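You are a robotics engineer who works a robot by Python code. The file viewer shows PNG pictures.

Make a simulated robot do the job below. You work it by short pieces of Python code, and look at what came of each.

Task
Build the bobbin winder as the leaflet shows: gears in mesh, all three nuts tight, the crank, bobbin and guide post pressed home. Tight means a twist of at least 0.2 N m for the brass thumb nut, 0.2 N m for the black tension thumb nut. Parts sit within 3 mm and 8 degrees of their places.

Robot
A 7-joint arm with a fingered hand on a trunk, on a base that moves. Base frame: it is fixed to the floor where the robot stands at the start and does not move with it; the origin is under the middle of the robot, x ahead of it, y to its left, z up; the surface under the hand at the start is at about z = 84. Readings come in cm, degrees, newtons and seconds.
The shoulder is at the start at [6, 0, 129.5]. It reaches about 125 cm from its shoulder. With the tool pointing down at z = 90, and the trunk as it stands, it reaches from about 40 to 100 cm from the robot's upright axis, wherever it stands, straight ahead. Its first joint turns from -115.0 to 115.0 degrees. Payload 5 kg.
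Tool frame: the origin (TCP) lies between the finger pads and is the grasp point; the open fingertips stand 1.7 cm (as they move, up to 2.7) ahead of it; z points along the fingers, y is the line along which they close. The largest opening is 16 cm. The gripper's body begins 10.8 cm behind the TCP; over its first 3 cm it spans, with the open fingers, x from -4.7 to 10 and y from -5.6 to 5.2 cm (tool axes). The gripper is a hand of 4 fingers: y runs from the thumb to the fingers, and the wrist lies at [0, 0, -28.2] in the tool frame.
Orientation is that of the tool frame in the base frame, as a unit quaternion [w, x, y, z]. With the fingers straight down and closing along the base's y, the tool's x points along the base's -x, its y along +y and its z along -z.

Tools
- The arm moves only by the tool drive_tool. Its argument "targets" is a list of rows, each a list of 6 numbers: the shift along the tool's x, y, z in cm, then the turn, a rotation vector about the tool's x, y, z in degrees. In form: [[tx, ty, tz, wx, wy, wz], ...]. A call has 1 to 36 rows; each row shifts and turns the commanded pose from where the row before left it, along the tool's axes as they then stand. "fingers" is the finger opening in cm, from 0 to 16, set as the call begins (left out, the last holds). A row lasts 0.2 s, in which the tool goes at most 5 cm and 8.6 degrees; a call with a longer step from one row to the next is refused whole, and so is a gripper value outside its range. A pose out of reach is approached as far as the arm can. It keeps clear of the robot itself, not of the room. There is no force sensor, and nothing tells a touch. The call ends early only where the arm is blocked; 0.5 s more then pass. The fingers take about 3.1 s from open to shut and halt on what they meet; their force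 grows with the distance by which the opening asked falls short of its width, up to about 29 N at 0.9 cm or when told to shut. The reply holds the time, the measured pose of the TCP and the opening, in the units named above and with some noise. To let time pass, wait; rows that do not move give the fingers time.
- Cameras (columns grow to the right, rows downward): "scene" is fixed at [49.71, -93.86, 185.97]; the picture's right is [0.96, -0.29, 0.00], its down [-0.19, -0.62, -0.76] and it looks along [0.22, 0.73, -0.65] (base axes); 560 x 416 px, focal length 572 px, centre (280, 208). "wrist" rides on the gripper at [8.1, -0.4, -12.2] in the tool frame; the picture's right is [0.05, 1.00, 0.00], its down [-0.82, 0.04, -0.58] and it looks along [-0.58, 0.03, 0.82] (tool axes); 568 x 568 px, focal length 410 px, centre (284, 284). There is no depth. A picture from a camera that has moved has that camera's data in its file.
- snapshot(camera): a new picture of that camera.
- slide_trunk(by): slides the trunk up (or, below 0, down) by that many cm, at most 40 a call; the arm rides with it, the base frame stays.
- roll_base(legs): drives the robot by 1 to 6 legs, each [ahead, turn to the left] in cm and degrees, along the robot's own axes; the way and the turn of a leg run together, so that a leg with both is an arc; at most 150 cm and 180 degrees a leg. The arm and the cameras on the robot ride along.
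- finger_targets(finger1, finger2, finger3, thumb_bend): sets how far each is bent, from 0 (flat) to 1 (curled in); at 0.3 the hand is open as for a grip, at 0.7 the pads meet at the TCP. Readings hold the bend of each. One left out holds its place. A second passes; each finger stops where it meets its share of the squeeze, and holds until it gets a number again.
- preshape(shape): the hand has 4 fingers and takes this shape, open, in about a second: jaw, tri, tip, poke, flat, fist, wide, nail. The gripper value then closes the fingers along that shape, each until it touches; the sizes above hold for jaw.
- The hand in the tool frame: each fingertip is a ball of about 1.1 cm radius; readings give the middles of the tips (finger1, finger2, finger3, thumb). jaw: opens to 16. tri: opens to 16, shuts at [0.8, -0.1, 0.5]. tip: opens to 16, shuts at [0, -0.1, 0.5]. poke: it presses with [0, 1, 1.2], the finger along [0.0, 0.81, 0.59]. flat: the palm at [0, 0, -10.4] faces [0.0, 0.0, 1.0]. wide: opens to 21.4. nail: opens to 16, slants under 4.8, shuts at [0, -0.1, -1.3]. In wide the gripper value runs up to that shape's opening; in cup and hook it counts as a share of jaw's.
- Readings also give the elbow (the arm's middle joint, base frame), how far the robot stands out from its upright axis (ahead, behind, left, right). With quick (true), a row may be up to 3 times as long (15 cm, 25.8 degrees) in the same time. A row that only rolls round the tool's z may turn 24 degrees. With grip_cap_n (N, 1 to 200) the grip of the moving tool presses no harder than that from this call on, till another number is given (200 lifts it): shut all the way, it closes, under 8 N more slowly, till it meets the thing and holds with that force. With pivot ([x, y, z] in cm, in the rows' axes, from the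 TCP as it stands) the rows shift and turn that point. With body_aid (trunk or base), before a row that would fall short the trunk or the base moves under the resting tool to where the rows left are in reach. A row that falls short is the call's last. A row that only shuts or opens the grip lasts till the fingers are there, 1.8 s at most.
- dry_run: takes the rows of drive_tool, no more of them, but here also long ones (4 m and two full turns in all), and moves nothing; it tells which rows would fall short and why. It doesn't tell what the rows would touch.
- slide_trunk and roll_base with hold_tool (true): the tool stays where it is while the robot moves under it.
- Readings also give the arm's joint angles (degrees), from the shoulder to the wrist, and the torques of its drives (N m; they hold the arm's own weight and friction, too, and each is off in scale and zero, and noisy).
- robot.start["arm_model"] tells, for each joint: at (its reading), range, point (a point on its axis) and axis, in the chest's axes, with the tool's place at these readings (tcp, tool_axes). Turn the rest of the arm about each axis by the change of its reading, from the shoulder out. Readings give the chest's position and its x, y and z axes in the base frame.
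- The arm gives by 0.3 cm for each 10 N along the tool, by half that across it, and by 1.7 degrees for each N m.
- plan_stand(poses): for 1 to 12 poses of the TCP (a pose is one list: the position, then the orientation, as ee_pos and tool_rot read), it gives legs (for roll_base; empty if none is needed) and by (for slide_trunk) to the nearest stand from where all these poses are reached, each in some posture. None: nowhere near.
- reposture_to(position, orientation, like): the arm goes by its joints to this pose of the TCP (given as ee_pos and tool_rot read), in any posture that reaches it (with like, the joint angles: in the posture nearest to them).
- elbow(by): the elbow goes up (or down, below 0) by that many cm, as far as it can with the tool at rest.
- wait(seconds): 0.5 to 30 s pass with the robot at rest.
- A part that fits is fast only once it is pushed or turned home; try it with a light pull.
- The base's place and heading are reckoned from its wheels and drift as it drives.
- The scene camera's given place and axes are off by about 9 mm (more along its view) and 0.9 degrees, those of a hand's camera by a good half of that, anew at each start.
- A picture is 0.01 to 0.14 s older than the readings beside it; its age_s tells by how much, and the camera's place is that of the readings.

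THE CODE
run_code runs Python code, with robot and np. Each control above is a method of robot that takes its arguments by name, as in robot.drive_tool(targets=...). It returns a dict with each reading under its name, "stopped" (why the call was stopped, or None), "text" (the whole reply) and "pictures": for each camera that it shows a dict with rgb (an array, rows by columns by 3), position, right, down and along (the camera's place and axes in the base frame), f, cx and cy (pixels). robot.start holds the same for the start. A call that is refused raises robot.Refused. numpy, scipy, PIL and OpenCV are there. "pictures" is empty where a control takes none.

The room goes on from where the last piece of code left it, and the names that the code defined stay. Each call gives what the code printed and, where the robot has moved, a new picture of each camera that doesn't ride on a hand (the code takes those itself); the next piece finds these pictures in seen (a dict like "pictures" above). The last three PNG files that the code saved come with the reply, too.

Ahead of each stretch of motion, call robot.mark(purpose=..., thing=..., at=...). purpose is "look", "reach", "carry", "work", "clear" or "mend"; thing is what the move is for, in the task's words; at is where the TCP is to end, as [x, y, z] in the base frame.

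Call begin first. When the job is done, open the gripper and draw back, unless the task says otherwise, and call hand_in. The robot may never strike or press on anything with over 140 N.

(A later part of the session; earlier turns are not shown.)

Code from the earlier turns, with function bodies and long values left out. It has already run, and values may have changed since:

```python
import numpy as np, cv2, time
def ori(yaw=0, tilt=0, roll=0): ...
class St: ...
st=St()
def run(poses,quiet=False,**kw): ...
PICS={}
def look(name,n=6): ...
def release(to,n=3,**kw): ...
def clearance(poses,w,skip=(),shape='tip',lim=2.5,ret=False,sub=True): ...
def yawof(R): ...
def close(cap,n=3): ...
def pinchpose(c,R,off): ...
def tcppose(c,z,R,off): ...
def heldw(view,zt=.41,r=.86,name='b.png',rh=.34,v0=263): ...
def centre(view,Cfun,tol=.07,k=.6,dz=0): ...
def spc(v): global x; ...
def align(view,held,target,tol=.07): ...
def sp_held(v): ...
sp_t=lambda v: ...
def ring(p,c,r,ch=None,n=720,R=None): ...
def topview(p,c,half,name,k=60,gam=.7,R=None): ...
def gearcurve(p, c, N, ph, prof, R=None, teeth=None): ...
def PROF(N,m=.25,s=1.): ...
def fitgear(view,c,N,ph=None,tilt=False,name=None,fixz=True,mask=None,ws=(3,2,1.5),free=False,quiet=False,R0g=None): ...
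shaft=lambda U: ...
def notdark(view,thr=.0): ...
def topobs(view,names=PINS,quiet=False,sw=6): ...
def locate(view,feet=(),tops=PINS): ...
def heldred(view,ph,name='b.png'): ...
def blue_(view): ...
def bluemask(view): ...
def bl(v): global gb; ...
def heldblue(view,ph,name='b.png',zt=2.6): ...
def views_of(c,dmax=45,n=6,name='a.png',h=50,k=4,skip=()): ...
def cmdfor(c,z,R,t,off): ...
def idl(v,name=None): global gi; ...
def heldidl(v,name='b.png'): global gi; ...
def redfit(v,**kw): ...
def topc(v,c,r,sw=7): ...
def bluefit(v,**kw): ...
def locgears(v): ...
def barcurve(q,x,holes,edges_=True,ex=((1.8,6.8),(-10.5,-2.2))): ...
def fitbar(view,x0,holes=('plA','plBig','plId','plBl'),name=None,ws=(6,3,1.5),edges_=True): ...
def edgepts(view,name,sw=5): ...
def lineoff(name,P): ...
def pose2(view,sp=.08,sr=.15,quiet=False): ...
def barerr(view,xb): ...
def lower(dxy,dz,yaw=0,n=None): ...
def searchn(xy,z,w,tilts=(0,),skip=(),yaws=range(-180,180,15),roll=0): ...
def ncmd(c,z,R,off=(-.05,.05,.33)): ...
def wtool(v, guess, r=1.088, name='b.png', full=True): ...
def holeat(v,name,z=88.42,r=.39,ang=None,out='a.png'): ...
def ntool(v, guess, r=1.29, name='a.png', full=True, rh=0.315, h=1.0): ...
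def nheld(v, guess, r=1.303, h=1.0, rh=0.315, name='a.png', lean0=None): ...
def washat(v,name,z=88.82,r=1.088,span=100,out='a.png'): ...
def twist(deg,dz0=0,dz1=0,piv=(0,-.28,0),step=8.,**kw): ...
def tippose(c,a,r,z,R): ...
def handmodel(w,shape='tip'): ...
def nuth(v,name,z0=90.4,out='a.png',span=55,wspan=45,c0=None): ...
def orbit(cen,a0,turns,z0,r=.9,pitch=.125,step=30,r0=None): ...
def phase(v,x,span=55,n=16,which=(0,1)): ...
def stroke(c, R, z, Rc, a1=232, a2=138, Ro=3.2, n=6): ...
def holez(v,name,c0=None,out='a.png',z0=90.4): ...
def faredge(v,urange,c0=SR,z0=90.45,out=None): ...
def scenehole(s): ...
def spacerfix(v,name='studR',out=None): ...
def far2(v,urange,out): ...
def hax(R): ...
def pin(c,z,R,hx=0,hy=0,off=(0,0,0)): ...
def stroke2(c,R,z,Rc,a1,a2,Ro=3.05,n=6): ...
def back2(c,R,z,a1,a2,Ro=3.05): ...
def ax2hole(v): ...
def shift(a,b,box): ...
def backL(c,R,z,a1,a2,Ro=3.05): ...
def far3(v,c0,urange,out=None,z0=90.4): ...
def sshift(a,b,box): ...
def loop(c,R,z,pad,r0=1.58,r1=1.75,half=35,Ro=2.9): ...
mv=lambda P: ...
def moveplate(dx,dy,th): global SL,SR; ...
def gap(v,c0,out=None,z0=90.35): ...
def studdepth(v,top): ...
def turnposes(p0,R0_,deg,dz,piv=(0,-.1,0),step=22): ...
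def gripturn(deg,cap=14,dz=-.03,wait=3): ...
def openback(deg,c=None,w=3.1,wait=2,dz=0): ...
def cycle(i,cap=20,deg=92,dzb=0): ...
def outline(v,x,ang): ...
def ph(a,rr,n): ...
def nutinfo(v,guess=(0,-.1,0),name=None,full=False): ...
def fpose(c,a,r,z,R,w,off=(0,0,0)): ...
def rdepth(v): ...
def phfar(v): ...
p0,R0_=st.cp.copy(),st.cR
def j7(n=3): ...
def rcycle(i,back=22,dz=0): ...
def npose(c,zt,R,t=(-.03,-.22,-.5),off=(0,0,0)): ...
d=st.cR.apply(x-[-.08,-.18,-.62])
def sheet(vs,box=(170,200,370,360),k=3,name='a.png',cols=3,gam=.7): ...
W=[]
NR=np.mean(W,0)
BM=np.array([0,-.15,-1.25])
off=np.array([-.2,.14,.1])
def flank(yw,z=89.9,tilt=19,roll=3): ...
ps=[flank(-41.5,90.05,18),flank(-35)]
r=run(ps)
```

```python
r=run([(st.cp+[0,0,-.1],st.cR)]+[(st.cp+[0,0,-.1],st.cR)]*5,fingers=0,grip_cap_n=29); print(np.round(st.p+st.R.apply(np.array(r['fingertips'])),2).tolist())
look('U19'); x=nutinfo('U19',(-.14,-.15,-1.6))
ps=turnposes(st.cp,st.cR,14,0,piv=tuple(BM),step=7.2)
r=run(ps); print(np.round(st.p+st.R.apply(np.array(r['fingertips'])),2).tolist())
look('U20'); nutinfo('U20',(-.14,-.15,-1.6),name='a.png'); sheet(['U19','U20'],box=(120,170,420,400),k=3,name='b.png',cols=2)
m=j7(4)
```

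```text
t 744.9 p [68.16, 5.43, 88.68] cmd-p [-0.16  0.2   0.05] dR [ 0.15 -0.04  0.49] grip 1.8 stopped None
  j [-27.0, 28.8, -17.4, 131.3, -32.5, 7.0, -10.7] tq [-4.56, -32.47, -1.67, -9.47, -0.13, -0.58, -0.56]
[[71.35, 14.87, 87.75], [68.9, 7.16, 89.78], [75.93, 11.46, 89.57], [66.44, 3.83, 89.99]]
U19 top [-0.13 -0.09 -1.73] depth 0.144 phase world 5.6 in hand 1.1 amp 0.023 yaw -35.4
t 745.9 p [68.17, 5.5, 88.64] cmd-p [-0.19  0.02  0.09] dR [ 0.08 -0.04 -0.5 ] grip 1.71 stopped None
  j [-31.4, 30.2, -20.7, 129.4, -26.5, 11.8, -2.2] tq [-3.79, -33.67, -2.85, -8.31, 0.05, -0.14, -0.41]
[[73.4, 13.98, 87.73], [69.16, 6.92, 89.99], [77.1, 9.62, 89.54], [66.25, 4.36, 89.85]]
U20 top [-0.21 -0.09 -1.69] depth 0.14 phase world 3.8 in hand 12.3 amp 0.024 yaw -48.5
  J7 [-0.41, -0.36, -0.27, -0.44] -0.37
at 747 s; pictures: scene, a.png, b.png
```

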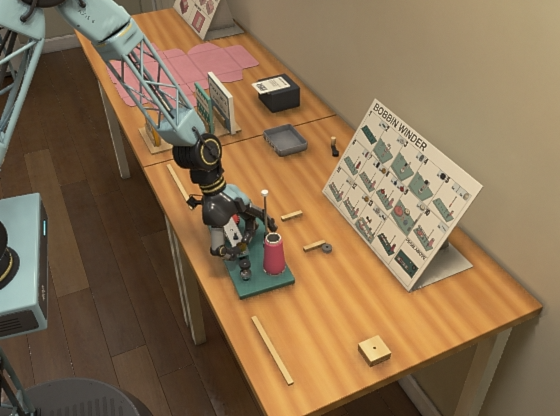

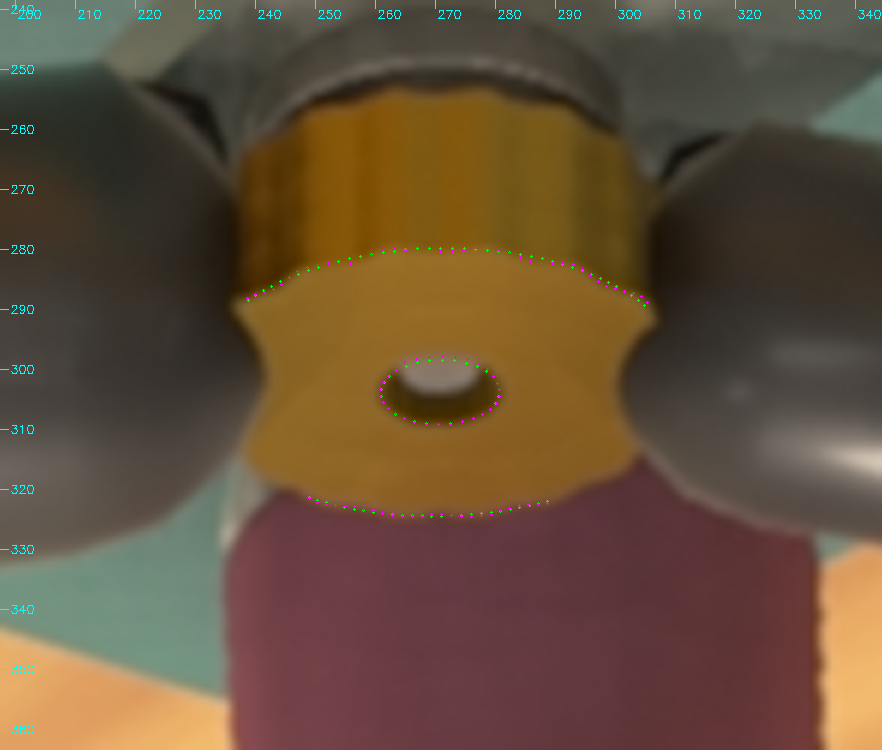

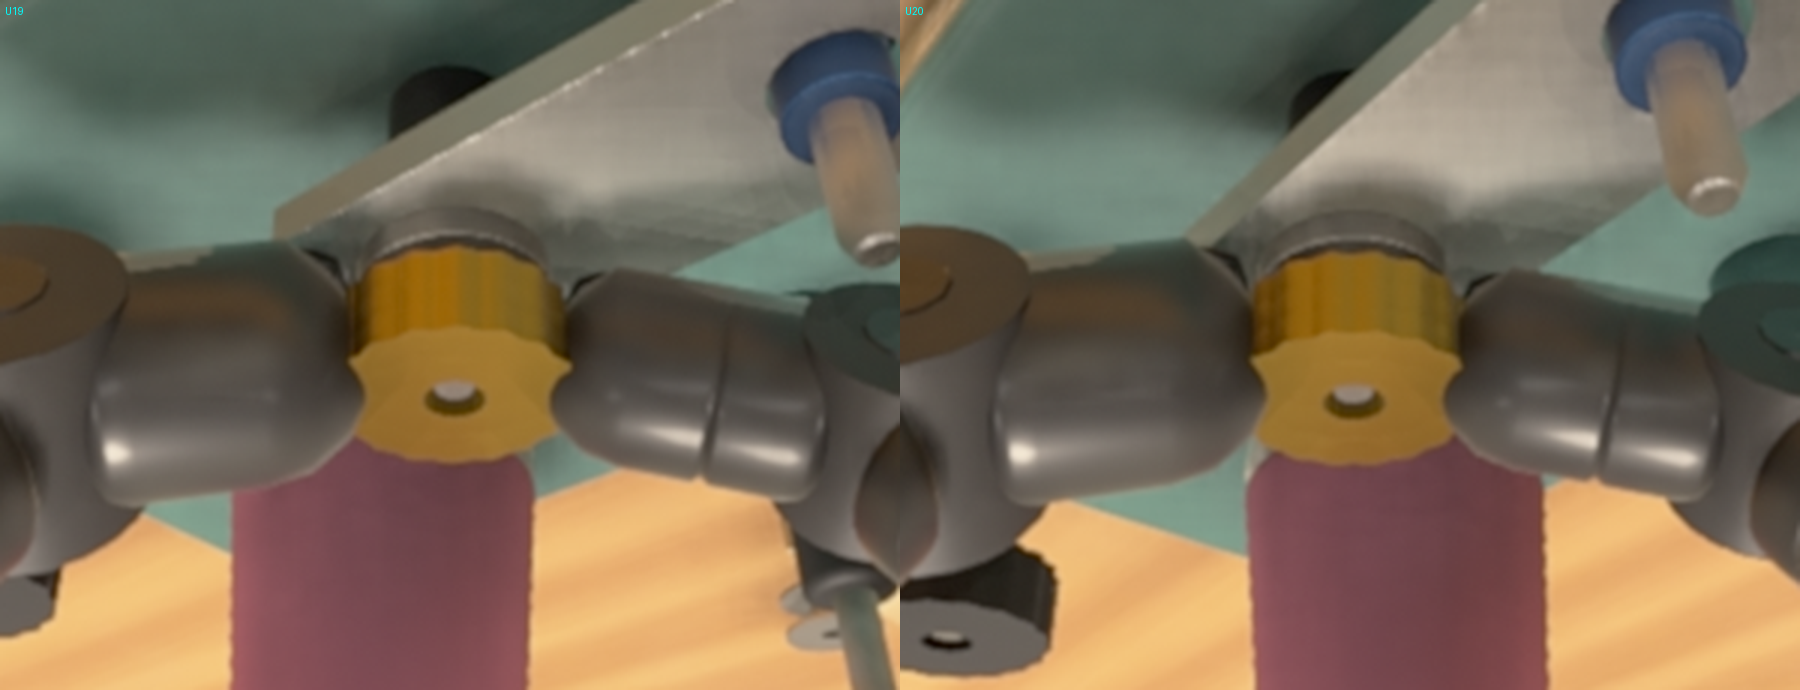

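```python
r=release(3.2,1); print(r['grip_width'],r['joint torques'])
r=run([flank(-34.5,89.8)],quiet=True)
r=close(200,5); print(r['grip_width'],r['joint torques'])
look('U21'); x=nutinfo('U21',(-.14,-.15,-1.7))
d=st.cR.apply([0,1,0]); d[2]=0; d/=np.linalg.norm(d)
p0=st.cp.copy()
r=run([(p0+.22*d,st.cR),(p0+.45*d,st.cR)]); print(np.round(np.array(r['fingertips']),2).tolist())
look('U22'); x=nutinfo('U22',(-.14,-.35,-1.7)); sheet(['U21','U22'],box=(120,170,420,400),k=3,name='b.png',cols=2)
```

```text
3.22 [-3.89, -31.71, -2.59, -8.73, -0.15, -0.34, -0.67]
Traceback (most recent call last):
  File "code330", line 2, in <module>
    r=run([flank(-34.5,89.8)],quiet=True)
  File "code4", line 56, in run
    r=robot.drive_tool(targets=rows_for(ch),**kw)
Refused: row 1 steps farther than a row can; nothing moved
at 750 s; pictures: scene
```

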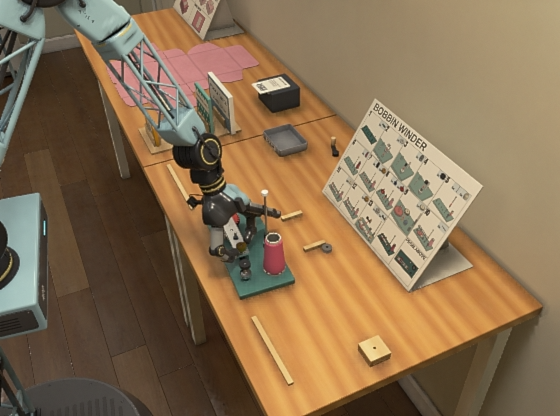

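```python
r=run([flank(-41.7,89.8),flank(-34.5,89.8)],quiet=True)
r=close(200,5); print(r['grip_width'],r['joint torques'])
look('U21'); x=nutinfo('U21',(-.14,-.15,-1.7))
d=st.cR.apply([0,1,0]); d[2]=0; d/=np.linalg.norm(d)
p0=st.cp.copy()
r=run([(p0+.22*d,st.cR),(p0+.45*d,st.cR)]); print(np.round(np.array(r['fingertips']),2).tolist())
look('U22'); x=nutinfo('U22',(-.14,-.35,-1.7)); sheet(['U21','U22'],box=(120,170,420,400),k=3,name='b.png',cols=2)
```

```text
1.78 [-3.71, -32.47, -1.34, -8.45, -0.15, -0.5, -0.68]
U21 top [-0.18 -0.16 -1.68] depth 0.144 phase world 4.9 in hand 19.7 amp 0.024 yaw -34.8
t 753.4 p [68.16, 5.55, 88.69] cmd-p [0.09 0.46 0.04] dR [ 0.33 -0.12  0.51] grip 1.71 stopped None
  j [-27.1, 28.9, -17.4, 131.2, -32.5, 7.1, -11.0] tq [-7.16, -33.6, 1.26, -11.68, -0.12, -2.25, -0.76]
[[3.0, 9.5, 0.5], [0.02, 1.79, -1.22], [-2.99, 9.53, 0.38], [0.0, -2.35, -1.44]]
U22 top [-0.19 -0.21 -1.68] depth 0.14 phase world 5.2 in hand 0.1 amp 0.024 yaw -34.9
at 753 s; pictures: scene, b.png
```

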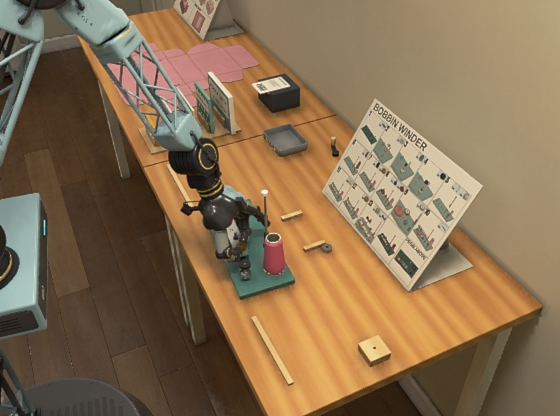

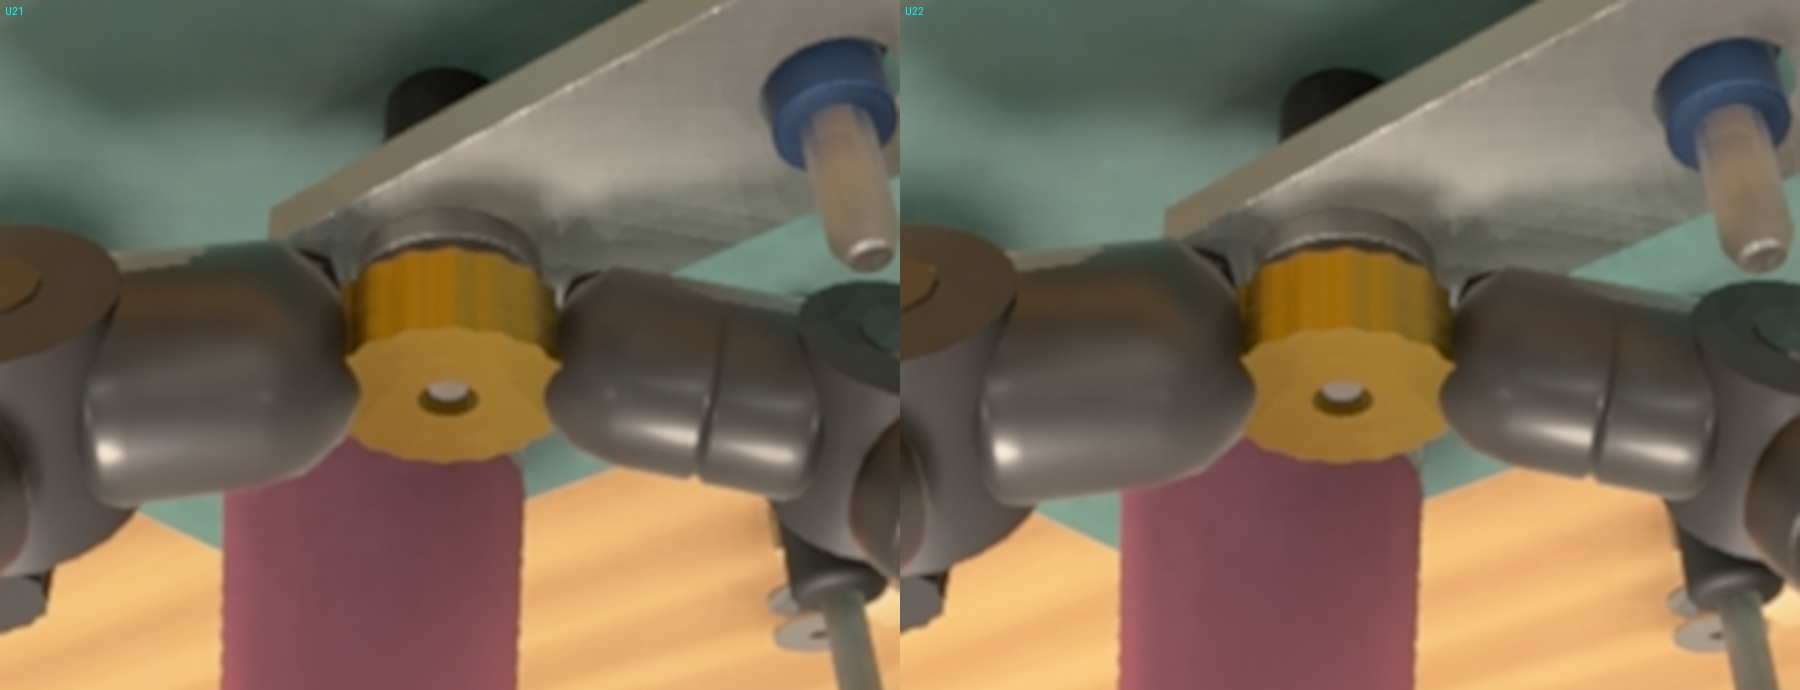

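```python
p1=p0+.82*d
ps=[(p1,st.cR)]+turnposes(p1,st.cR,14,0,piv=(0,-.15-.82,-1.25),step=7.2)
r=run(ps); print(np.round(np.array(r['fingertips']),2).tolist())
look('U23'); x=nutinfo('U23',(-.2,-.3,-1.7),name='a.png'); sheet(['U22','U23'],box=(120,170,420,400),k=3,name='b.png',cols=2)
m=j7(4); print(st.p+st.R.apply(x))
```

```text
t 754.6 p [68.36, 5.65, 88.62] cmd-p [0.22 0.43 0.11] dR [ 0.14  0.05 -0.11] grip 1.67 stopped None
  j [-31.2, 30.3, -20.4, 128.9, -26.4, 12.0, -2.6] tq [-9.07, -33.75, 3.92, -16.18, 0.35, -3.32, -0.46]
[[3.0, 9.5, 0.5], [-0.03, 1.54, -1.31], [-3.04, 9.45, 0.57], [0.01, -2.55, -1.4]]
U23 top [-0.13 -0.4  -1.66] depth 0.148 phase world 3.7 in hand 12.1 amp 0.022 yaw -48.4
  J7 [-0.46, -0.3, -0.33, -0.49] -0.4
[67.73  5.63 90.21]
at 756 s; pictures: scene, a.png, b.png
```

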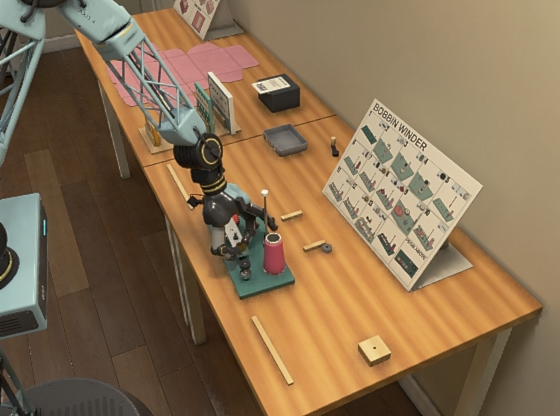

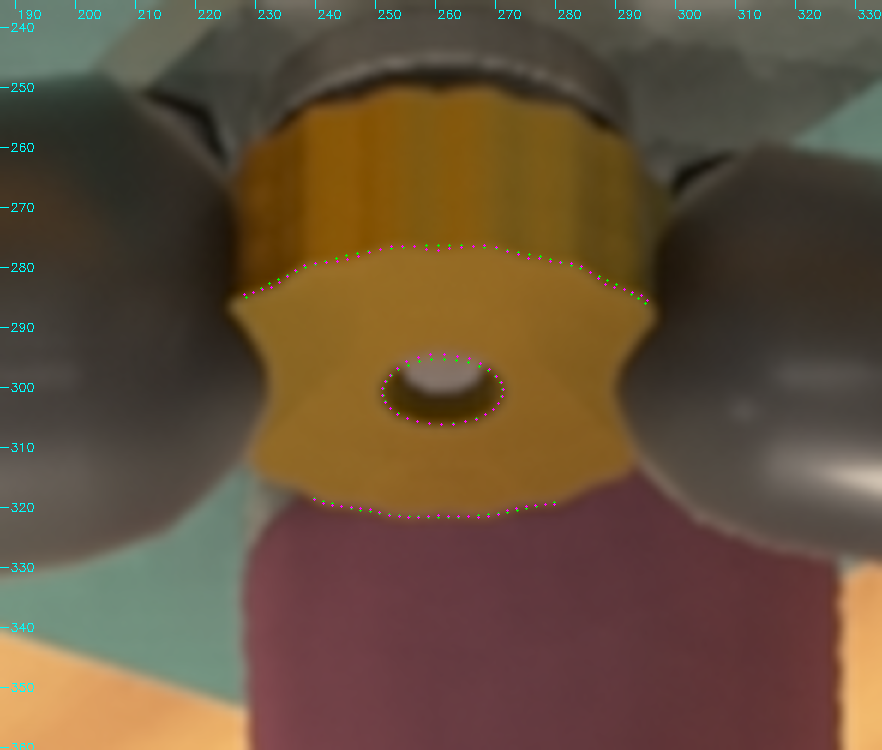

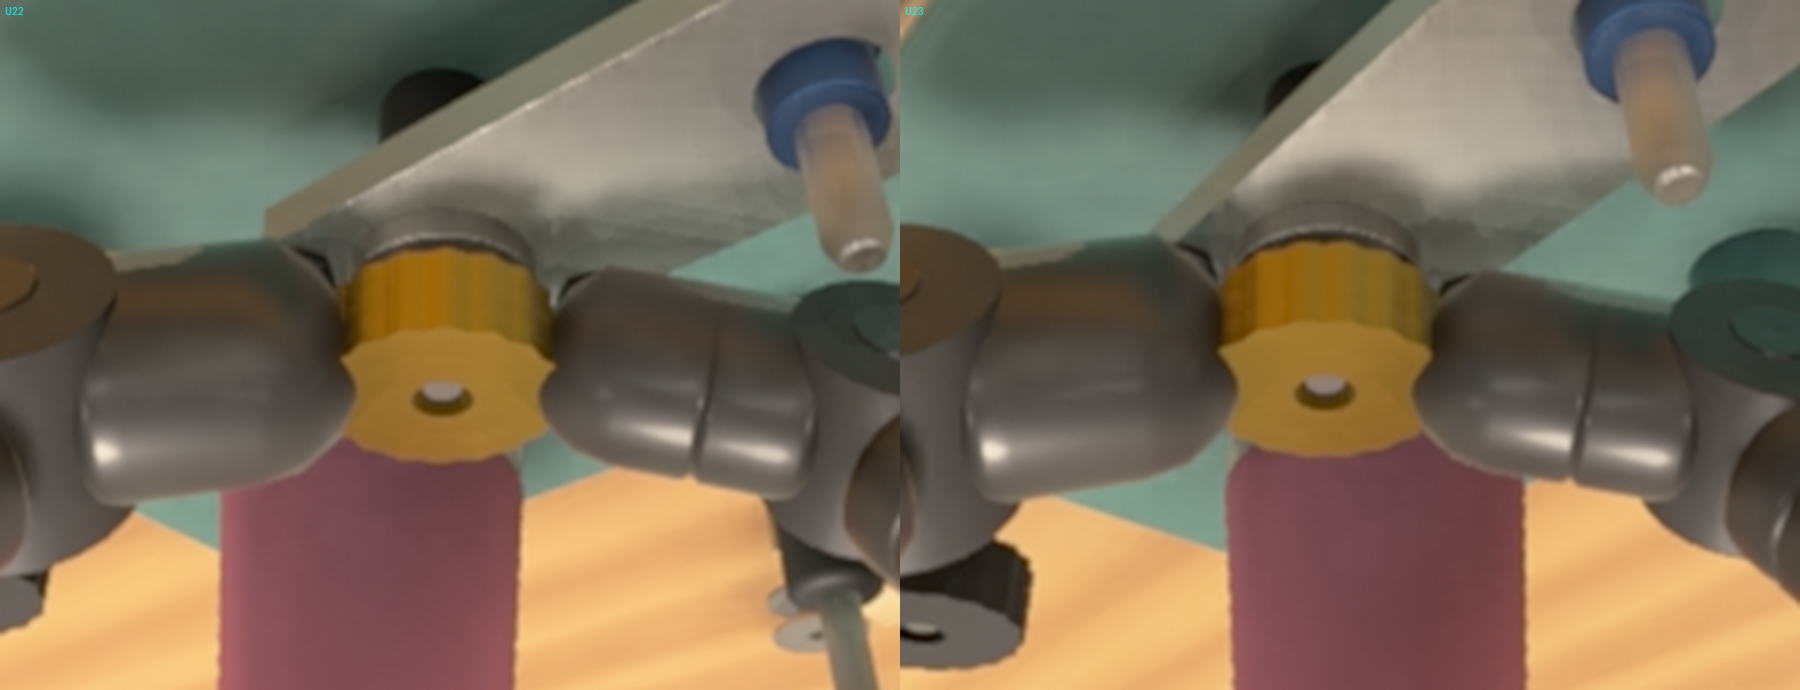

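```python
import itertools
def best(yw,shape,bm,z,w=2.4,tilts=(-20,-12,-6,0,6,12,20,26),rolls=(-8,-4,0,4,8)):
    out=[]
    for t,ro in itertools.product(tilts,rolls):
        R=ori(yw,t,ro); p=np.r_[NR[:2],z]-R.apply(bm)
        o=clearance([(p,R)],w,skip=('nutR','wwR','studR','spR'),shape=shape,lim=3,ret=True)
        o=[(v,n) for v,n in o if not (n=='bridge' and v[1] in('ttip','ftip'))]
        out.append((min(o[0][0][0],1.0)-.004*abs(t)-.02*abs(ro),o[0][0][0],t,ro,o[0][1],o[0][0][1]))
    return max(out)[1:]
import time; t0=time.time()
for yw in range(100,-261,-10):
    print(yw,'tip',best(yw,'tip',(0,-.15,.45),89.85),'nail',best(yw,'nail',BM,89.85))
print(time.time()-t0)
```

```text
100 tip (1.19, 12, -8, 'post', 'thumb') nail (0.66, 20, -8, 'post', 'thumb')
90 tip (1.16, 6, -4, 'post', 'thumb') nail (0.67, 12, 0, 'cone2', 'thumb')
80 tip (0.99, 0, -4, 'knob', 'body') nail (0.74, -6, -4, 'post', 'thumb')
70 tip (1.23, -6, -8, 'knob', 'body') nail (0.63, -12, -8, 'cone2', 'thumb')
60 tip (0.6, -6, -8, 'knob', 'body') nail (0.16, -20, -8, 'cone2', 'thumb')
50 tip (0.68, 26, -8, 'cone2', 'thumb') nail (-0.77, -20, -8, 'cone2', 'thumb')
40 tip (1.13, 26, -4, 'cone2', 'thumb') nail (-0.12, 26, -4, 'cone2', 'thumb')
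30 tip (1.0, 26, 0, 'blue', 'ftip') nail (0.23, 26, 4, 'cone1', 'thumb')
20 tip (0.6, 26, 4, 'blue', 'ftip') nail (-0.25, 20, 8, 'tnut', 'thumb')
10 tip (0.3, 20, 8, 'blue', 'ftip') nail (-0.69, 0, 8, 'tnut', 'thumb')
0 tip (0.16, 0, 8, 'blue', 'ftip') nail (-1.04, -6, 4, 'tnut', 'thumb')
-10 tip (0.41, 0, 8, 'blue', 'ftip') nail (-1.12, -6, 0, 'red', 'idle')
-20 tip (0.68, 0, 8, 'tnut', 'thumb') nail (-0.8, 0, 4, 'tnut', 'thumb')
-30 tip (1.13, 6, 4, 'blue', 'ftip') nail (0.31, 20, 4, 'idlerG', 'idle')
-40 tip (1.17, 12, 0, 'post', 'idle') nail (1.11, 20, 4, 'plate', 'idle')
-50 tip (1.22, 26, 0, 'post', 'idle') nail (0.84, 26, 4, 'post', 'idle')
-60 tip (0.55, 26, -8, 'post', 'idle') nail (-0.12, 26, 0, 'post', 'idle')
-70 tip (0.58, 0, 8, 'post', 'finger') nail (-0.41, 12, 0, 'post', 'finger')
-80 tip (0.57, 0, 8, 'post', 'idle') nail (-0.08, -6, 8, 'post', 'finger')
-90 tip (0.37, 12, 8, 'post', 'finger') nail (-0.16, 6, 0, 'post', 'finger')
-100 tip (-0.23, 26, 8, 'cone2', 'idle') nail (-0.75, 26, 8, 'cone1', 'idle')
-110 tip (-1.65, 26, 8, 'cone2', 'idle') nail (-1.99, 26, 8, 'cone2', 'idle')
-120 tip (-1.64, -12, 8, 'cone2', 'idle') nail (-2.02, -6, 8, 'cone2', 'idle')
-130 tip (-0.92, 0, 0, 'cone2', 'idle') nail (-1.24, 0, 8, 'cone2', 'finger')
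-140 tip (-1.46, 6, 8, 'cone2', 'idle') nail (-1.7, 12, 8, 'cone1', 'idle')
-150 tip (-2.35, -20, 0, 'cone2', 'idle') nail (-2.73, 12, 0, 'cone2', 'idle')
-160 tip (-0.86, -20, 8, 'cone2', 'idle') nail (-1.19, -20, 8, 'cone1', 'idle')
-170 tip (0.19, -20, 0, 'tnut', 'ftip') nail (-0.75, -12, -8, 'tnut', 'finger')
-180 tip (0.06, -20, 0, 'tnut', 'ftip') nail (-1.08, 6, -4, 'blue', 'ttip')
-190 tip (0.22, -12, 0, 'tnut', 'ftip') nail (-0.67, -6, 4, 'tnut', 'finger')
-200 tip (0.5, -12, 0, 'tnut', 'idle') nail (0.06, -20, 8, 'knob', 'cam')
-210 tip (0.68, -20, 0, 'tnut', 'idle') nail (0.57, -20, 8, 'knob', 'cam')
-220 tip (1.3, -12, 0, 'tnut', 'idle') nail (1.02, -20, 0, 'tnut', 'idle')
-230 tip (1.33, -12, 0, 'knob', 'body') nail (1.2, -12, 0, 'knob', 'body')
-240 tip (1.01, -12, 0, 'knob', 'body') nail (0.92, -20, -4, 'sleeve', 'ttip')
-250 tip (1.15, -20, -4, 'post', 'thumb') nail (0.36, -20, -8, 'post', 'thumb')
-260 tip (1.19, 12, -8, 'post', 'thumb') nail (0.66, 20, -8, 'post', 'thumb')
5.009811878204346
at 756 s; pictures: none, as the robot has not moved
```

```python
for v in list(PICS.keys())[-75:]:
    p=PICS[v]
    if 'tips' not in p: continue
    T=p['tips']; g=np.linalg.norm(T[1]-T[3])-2.4
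    if g<2.5 and T[0][1]>6: print(v,'yaw',round(yawof(p['tR'])),'z',round(p['tp'][2],2),'dz',round((p['cp']-p['tp'])[2],2),'read',round(g,2),'idle',np.round((T[0]+T[2])[1:]/2,2),'f2',np.round(T[1][1:],2),'th',np.round(T[3][1:],2))
import linecache
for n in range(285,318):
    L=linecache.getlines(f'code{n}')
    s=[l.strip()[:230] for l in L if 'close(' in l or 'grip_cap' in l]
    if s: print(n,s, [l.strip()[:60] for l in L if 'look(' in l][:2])
```

```text
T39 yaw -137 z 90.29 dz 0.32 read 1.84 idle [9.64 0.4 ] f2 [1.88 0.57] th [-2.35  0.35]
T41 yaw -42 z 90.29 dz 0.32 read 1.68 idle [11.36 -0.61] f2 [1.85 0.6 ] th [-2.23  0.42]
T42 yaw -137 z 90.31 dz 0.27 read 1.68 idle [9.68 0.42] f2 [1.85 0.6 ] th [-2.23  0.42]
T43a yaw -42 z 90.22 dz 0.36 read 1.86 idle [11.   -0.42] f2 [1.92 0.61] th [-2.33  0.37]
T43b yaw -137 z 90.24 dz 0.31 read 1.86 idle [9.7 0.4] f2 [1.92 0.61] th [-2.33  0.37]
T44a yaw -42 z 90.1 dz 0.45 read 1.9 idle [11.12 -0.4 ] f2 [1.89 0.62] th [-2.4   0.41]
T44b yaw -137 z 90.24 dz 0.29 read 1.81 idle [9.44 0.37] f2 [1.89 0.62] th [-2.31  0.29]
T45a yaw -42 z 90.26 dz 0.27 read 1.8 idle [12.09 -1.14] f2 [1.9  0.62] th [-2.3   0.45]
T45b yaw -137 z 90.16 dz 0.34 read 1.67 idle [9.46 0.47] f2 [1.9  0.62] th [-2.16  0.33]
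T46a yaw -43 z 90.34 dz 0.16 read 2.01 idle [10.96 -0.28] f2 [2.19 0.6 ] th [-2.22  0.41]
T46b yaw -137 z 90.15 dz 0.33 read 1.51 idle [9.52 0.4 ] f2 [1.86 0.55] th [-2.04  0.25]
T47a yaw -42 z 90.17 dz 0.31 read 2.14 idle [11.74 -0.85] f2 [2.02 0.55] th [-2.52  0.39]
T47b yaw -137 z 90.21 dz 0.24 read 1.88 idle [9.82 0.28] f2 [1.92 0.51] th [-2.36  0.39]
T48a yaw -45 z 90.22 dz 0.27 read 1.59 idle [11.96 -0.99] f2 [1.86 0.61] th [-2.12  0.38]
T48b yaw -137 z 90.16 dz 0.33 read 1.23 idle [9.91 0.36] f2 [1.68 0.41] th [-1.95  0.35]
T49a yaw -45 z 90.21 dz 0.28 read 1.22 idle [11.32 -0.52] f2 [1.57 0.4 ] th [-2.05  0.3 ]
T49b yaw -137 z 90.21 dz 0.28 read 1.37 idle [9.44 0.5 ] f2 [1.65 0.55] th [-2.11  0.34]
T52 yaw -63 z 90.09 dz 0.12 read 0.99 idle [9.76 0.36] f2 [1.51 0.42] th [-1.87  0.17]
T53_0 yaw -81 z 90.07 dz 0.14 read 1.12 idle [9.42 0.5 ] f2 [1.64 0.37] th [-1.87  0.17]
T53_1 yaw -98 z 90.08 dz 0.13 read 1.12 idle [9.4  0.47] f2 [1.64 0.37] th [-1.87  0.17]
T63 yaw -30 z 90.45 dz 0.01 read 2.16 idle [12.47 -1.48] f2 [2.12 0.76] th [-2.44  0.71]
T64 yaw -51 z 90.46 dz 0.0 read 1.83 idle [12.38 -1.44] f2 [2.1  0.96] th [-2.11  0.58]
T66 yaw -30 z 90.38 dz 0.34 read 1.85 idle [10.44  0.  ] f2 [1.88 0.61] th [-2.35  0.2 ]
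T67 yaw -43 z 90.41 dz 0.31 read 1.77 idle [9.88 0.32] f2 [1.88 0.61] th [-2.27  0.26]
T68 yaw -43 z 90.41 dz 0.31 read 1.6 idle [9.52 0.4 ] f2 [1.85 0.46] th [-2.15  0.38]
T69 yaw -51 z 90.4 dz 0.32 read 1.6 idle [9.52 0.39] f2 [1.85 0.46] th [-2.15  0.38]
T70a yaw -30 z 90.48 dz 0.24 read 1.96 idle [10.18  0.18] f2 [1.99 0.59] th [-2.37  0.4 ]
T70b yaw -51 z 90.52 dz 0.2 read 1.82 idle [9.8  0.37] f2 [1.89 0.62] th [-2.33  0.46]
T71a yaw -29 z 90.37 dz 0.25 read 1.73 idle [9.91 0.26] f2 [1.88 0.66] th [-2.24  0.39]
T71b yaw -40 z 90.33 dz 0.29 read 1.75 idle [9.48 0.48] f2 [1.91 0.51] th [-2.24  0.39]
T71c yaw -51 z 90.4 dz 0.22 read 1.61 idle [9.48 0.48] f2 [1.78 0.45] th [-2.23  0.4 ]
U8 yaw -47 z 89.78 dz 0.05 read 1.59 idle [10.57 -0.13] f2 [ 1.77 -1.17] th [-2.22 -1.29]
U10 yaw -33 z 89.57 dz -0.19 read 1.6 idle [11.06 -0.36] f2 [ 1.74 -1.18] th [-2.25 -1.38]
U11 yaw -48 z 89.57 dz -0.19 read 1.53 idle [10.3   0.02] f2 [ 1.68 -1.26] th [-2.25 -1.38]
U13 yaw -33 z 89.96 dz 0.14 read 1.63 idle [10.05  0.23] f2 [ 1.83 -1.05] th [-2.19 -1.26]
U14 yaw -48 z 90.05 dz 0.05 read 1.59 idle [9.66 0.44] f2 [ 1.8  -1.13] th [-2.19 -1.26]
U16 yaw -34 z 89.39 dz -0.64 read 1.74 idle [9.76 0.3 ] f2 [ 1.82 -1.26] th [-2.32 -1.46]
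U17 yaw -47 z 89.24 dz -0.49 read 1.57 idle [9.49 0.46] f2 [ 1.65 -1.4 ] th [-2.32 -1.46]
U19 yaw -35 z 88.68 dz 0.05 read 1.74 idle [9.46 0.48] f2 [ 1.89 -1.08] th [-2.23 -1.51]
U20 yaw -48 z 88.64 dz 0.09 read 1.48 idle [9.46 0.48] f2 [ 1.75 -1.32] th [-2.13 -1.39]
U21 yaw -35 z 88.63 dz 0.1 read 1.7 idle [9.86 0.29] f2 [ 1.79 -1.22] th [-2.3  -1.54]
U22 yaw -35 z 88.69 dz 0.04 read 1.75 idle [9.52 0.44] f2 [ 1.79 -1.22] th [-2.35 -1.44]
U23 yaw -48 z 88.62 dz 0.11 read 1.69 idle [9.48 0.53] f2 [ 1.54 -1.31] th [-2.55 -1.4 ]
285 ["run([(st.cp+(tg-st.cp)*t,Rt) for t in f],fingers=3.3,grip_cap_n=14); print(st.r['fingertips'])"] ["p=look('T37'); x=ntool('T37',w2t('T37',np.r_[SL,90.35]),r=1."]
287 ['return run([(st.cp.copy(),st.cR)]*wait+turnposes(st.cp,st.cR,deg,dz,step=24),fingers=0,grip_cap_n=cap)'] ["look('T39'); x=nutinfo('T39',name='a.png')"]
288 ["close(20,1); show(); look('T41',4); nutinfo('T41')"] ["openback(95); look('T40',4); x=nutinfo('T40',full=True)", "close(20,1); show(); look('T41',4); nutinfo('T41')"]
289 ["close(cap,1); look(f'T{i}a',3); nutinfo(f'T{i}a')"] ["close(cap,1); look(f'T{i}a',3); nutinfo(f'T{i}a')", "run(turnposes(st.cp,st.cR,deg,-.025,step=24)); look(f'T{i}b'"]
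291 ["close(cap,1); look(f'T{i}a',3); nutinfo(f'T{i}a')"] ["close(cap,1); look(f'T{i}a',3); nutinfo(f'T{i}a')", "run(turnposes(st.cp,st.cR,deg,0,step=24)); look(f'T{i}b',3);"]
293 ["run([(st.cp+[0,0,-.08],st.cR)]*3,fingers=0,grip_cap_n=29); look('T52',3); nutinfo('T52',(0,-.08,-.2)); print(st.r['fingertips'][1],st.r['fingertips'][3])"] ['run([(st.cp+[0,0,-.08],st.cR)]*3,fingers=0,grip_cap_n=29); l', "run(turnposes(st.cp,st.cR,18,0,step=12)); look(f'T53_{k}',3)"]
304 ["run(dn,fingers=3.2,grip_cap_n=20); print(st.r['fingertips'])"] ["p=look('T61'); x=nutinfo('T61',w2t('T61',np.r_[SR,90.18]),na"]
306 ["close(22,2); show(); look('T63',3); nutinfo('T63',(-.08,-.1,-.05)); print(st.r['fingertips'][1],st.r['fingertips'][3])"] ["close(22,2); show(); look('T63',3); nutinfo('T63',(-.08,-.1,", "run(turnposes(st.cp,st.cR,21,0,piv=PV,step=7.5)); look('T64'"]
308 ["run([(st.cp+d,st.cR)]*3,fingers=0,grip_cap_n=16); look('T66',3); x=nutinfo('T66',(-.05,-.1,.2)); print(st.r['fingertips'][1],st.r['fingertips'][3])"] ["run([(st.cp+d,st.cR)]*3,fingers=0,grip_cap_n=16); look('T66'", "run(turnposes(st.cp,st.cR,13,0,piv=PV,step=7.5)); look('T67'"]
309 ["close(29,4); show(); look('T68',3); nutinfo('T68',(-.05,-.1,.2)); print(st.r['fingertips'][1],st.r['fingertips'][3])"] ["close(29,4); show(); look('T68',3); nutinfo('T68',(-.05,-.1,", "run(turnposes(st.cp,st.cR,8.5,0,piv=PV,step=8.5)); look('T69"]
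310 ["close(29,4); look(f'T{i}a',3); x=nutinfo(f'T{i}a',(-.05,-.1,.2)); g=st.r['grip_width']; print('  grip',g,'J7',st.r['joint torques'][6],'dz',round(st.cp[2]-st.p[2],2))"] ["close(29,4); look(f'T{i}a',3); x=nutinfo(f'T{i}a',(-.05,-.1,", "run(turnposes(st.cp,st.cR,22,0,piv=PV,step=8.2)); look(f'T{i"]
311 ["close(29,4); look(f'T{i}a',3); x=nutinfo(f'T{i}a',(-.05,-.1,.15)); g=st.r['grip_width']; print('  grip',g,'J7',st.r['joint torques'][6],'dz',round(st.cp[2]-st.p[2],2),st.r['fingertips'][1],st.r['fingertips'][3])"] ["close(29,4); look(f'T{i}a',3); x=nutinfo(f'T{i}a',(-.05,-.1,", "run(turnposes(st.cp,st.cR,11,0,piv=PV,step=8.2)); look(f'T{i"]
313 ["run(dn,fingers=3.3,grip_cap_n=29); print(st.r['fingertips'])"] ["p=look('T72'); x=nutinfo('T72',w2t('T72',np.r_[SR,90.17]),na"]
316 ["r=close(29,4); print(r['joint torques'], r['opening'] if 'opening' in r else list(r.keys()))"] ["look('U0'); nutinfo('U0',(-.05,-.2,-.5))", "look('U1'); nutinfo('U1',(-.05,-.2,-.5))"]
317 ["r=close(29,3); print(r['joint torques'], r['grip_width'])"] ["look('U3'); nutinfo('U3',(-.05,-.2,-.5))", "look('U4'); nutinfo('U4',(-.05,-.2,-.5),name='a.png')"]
at 756 s; pictures: none, as the robot has not moved
```

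```python
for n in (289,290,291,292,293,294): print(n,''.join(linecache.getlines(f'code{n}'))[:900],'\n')
for v in ['T45b','T46b','T47b','T48a','T48b','T49a','T49b','T50','T51','T52','T53_0','T53_1','T54']:
    nutinfo(v,(0,-.1,0))
```

```text
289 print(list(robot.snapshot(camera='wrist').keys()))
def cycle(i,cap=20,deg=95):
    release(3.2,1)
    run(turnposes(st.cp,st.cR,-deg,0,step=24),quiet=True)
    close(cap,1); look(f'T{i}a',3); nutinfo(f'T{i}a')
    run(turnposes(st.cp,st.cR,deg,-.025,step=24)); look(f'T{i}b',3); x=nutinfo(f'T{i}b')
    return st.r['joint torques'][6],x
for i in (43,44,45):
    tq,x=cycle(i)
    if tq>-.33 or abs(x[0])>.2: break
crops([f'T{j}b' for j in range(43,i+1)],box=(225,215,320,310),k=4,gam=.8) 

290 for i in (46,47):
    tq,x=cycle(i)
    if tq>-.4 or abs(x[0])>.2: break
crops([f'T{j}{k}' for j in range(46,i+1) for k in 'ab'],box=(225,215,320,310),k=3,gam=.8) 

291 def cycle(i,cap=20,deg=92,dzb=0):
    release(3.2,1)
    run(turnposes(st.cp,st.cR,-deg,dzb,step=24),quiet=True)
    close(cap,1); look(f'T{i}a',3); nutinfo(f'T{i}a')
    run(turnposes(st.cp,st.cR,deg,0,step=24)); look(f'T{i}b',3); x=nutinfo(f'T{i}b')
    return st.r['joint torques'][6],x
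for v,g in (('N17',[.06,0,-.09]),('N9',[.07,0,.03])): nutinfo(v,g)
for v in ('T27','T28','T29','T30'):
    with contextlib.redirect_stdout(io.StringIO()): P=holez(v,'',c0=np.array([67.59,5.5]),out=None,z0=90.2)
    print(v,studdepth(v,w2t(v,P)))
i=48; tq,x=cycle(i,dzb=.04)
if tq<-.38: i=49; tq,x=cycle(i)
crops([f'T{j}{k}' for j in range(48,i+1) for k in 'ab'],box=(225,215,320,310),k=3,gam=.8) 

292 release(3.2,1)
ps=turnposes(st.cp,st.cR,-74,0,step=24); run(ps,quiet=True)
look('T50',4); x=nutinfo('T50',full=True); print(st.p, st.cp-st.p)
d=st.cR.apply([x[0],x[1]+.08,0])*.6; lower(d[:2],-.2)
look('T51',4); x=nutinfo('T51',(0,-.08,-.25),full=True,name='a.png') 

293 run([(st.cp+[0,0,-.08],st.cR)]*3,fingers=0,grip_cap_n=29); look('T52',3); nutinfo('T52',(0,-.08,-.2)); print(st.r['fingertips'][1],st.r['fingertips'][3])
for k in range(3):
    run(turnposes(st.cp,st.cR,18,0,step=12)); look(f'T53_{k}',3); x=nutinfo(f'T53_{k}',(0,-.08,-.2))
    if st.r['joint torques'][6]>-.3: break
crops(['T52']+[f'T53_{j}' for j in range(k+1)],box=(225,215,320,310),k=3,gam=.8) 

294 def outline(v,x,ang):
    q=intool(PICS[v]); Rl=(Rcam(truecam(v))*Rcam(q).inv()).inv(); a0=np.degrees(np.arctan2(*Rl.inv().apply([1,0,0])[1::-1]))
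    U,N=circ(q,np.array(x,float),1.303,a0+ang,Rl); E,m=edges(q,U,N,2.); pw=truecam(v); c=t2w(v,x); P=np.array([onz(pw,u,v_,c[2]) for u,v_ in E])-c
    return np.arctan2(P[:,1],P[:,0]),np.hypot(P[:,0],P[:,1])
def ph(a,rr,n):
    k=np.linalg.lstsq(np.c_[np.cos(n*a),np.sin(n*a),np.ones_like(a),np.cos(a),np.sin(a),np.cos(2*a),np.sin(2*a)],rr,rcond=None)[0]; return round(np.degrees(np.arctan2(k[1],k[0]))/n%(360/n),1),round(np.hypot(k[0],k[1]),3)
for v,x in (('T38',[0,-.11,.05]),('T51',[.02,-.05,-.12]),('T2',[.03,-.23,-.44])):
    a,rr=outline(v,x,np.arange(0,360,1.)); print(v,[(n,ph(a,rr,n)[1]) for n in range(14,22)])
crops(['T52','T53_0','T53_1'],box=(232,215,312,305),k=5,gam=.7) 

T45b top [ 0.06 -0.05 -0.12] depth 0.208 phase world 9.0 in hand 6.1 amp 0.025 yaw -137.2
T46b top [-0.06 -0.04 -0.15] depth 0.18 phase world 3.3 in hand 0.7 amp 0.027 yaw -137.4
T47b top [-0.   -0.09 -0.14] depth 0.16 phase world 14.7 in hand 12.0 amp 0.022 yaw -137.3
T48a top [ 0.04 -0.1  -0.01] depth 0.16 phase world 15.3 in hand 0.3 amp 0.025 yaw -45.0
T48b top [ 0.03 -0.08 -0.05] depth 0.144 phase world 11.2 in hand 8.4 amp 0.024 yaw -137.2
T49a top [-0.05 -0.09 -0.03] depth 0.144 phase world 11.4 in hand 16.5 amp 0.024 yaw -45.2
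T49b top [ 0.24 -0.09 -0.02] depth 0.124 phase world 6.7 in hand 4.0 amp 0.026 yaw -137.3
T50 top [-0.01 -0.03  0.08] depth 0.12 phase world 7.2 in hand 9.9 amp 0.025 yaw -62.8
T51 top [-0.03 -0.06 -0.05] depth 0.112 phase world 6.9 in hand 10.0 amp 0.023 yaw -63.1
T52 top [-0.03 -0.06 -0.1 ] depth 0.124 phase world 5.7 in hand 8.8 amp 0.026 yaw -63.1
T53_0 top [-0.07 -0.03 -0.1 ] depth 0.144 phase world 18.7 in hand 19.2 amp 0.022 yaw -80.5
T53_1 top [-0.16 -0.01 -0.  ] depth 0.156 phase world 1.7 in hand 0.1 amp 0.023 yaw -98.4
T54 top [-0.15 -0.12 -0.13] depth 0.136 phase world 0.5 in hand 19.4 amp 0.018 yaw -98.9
at 756 s; pictures: none, as the robot has not moved
```

```python
for yw in (-48,-52,-56,-60,-64,-68,-72):
    row=[]
    for t,ro in [(19,3),(26,3),(32,3),(38,3),(32,0),(38,0),(38,-3),(44,0)]:
        R=ori(yw,t,ro); p=np.r_[NR[:2],90.1]-R.apply(BM)
        o=clearance([(p,R)],1.8,skip=('nutR','wwR','studR','spR'),shape='nail',lim=3,ret=True)
        o=[(v,n) for v,n in o if not (n=='bridge' and v[1] in('ttip','ftip'))]
        row.append(f"({t},{ro}) {o[0][0][0]} {o[0][1]}/{o[0][0][1]}")
    print(yw,' | '.join(row))
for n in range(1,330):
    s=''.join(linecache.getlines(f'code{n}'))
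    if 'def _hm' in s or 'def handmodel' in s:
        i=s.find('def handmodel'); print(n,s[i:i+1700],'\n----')
```

```text
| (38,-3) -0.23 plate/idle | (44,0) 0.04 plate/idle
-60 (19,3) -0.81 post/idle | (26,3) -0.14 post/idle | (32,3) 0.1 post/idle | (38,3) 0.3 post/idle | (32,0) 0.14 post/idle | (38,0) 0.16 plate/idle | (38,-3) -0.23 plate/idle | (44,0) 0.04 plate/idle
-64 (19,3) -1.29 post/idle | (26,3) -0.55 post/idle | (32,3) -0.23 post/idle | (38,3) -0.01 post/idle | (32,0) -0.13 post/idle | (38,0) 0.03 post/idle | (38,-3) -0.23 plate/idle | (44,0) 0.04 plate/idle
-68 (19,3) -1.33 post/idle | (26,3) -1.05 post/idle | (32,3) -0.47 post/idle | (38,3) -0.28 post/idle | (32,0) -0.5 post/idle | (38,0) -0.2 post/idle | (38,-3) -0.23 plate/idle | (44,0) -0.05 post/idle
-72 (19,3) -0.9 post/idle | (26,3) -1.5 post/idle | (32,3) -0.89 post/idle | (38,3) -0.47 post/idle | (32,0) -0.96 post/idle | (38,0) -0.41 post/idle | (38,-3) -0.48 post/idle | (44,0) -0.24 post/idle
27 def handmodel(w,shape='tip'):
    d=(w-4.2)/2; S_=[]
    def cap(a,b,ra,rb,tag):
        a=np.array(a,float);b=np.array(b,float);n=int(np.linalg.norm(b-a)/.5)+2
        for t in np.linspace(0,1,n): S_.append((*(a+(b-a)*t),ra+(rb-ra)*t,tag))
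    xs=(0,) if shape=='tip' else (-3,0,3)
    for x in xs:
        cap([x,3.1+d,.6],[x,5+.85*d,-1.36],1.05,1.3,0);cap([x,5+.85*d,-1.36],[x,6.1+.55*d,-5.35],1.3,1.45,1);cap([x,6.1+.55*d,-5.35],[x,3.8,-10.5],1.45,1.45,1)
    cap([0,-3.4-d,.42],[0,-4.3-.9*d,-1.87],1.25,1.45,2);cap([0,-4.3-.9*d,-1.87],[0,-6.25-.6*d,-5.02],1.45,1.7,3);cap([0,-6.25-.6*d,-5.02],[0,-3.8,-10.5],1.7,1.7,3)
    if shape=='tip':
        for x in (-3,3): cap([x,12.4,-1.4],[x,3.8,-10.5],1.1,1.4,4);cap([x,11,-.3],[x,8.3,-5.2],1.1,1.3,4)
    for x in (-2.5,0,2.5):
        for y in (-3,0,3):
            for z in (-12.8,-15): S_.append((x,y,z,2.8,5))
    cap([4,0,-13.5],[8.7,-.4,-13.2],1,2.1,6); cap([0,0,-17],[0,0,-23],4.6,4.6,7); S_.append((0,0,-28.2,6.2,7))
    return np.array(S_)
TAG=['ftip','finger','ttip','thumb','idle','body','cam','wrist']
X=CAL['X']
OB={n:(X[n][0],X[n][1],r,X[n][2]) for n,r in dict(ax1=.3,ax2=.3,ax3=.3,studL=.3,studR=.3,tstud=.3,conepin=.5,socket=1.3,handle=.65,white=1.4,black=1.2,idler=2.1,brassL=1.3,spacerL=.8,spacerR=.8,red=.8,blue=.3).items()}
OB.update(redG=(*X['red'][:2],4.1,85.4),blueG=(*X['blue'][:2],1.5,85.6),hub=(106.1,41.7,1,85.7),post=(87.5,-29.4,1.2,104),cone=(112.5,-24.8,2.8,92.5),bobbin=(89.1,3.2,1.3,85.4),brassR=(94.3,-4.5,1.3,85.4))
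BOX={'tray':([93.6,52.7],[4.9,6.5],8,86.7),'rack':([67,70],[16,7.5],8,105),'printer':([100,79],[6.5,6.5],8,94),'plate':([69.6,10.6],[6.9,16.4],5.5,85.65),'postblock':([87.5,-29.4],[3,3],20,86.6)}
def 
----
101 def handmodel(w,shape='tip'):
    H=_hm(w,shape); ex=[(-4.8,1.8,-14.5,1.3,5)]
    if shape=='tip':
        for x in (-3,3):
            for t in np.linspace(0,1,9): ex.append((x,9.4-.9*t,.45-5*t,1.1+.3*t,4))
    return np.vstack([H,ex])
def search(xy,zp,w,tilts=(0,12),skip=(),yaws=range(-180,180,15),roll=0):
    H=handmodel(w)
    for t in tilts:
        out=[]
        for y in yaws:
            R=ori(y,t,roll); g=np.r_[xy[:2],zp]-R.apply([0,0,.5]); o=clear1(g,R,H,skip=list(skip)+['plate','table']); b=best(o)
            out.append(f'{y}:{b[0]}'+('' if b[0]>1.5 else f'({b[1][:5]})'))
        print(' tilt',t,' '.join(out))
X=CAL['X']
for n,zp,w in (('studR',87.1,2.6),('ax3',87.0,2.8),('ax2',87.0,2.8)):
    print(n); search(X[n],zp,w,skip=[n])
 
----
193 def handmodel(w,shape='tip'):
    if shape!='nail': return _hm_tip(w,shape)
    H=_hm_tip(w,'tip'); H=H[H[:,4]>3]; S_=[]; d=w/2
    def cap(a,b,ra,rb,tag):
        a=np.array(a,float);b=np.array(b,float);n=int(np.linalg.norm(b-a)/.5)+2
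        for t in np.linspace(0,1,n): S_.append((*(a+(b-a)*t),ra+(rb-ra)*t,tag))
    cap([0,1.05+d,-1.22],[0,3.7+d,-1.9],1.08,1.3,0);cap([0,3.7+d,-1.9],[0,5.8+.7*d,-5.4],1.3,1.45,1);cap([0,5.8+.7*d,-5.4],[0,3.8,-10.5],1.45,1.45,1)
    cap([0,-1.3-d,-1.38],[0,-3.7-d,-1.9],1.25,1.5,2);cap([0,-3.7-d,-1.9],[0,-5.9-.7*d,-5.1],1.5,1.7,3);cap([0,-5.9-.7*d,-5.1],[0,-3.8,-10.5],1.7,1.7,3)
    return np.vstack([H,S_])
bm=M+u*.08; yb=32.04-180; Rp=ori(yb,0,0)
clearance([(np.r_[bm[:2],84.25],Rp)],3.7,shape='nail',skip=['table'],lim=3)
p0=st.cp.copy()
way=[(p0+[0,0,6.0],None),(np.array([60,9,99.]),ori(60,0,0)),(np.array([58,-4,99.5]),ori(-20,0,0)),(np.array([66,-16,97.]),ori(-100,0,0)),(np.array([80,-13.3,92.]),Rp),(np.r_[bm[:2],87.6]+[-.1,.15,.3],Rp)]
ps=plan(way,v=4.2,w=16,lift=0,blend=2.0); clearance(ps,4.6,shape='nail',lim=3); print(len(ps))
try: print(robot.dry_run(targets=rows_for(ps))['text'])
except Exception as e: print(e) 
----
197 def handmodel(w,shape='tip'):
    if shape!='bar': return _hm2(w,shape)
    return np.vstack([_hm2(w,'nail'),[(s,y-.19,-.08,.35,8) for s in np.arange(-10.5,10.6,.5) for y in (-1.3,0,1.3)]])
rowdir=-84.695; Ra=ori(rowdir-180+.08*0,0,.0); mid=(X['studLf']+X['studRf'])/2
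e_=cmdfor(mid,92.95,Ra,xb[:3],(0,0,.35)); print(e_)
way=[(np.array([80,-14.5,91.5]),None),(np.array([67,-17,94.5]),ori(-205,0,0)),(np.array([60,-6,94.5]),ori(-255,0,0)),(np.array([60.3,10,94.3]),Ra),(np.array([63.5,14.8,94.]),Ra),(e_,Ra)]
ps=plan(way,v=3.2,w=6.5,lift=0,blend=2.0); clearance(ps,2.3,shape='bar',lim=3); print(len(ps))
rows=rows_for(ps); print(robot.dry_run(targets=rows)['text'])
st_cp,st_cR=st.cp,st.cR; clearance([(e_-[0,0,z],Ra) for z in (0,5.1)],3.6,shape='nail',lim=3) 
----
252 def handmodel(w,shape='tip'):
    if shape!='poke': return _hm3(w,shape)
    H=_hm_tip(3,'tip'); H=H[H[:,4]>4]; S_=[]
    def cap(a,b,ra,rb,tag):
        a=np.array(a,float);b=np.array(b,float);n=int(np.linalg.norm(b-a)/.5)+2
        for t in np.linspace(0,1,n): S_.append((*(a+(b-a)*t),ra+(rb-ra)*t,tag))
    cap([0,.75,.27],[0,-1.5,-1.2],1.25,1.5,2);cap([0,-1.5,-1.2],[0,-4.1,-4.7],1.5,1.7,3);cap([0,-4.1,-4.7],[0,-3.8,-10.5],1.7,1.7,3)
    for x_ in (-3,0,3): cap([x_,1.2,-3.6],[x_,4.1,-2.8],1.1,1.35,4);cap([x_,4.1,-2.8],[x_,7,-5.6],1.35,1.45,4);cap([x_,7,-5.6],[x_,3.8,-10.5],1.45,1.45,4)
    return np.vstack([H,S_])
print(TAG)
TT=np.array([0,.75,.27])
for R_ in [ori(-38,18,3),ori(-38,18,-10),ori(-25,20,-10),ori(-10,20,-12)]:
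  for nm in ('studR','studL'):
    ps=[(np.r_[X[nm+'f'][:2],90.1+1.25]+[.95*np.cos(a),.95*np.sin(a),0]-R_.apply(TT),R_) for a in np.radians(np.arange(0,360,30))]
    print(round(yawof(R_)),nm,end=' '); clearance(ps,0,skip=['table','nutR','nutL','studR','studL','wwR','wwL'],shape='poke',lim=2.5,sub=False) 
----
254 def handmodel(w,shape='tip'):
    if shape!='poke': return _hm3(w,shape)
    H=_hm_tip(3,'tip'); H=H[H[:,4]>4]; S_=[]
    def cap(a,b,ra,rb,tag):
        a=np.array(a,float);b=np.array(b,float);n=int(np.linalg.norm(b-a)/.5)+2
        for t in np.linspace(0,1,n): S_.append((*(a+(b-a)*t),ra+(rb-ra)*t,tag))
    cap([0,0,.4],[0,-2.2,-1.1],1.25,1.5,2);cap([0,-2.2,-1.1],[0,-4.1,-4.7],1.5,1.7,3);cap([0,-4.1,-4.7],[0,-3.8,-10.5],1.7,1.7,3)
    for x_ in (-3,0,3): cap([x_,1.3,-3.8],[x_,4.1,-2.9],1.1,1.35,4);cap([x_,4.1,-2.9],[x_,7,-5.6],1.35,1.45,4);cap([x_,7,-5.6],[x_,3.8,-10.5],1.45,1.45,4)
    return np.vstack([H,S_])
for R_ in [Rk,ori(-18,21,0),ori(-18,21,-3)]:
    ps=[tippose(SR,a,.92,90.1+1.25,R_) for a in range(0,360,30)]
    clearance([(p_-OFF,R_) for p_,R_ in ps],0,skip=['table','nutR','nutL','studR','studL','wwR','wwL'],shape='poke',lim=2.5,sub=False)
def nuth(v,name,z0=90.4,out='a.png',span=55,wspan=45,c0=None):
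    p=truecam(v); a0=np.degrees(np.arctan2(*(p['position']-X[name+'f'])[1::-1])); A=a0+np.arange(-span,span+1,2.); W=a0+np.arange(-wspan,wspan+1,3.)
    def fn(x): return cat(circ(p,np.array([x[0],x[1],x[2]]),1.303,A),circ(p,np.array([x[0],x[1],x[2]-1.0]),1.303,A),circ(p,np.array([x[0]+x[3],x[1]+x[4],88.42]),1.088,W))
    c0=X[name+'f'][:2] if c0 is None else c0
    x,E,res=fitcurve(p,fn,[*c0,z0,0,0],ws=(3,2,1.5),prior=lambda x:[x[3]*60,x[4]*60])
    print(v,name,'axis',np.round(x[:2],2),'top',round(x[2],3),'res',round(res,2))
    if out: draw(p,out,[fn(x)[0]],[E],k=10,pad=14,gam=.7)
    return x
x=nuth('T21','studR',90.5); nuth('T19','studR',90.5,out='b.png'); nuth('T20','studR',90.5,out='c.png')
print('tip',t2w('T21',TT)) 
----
at 756 s; pictures: none, as the robot has not moved
```

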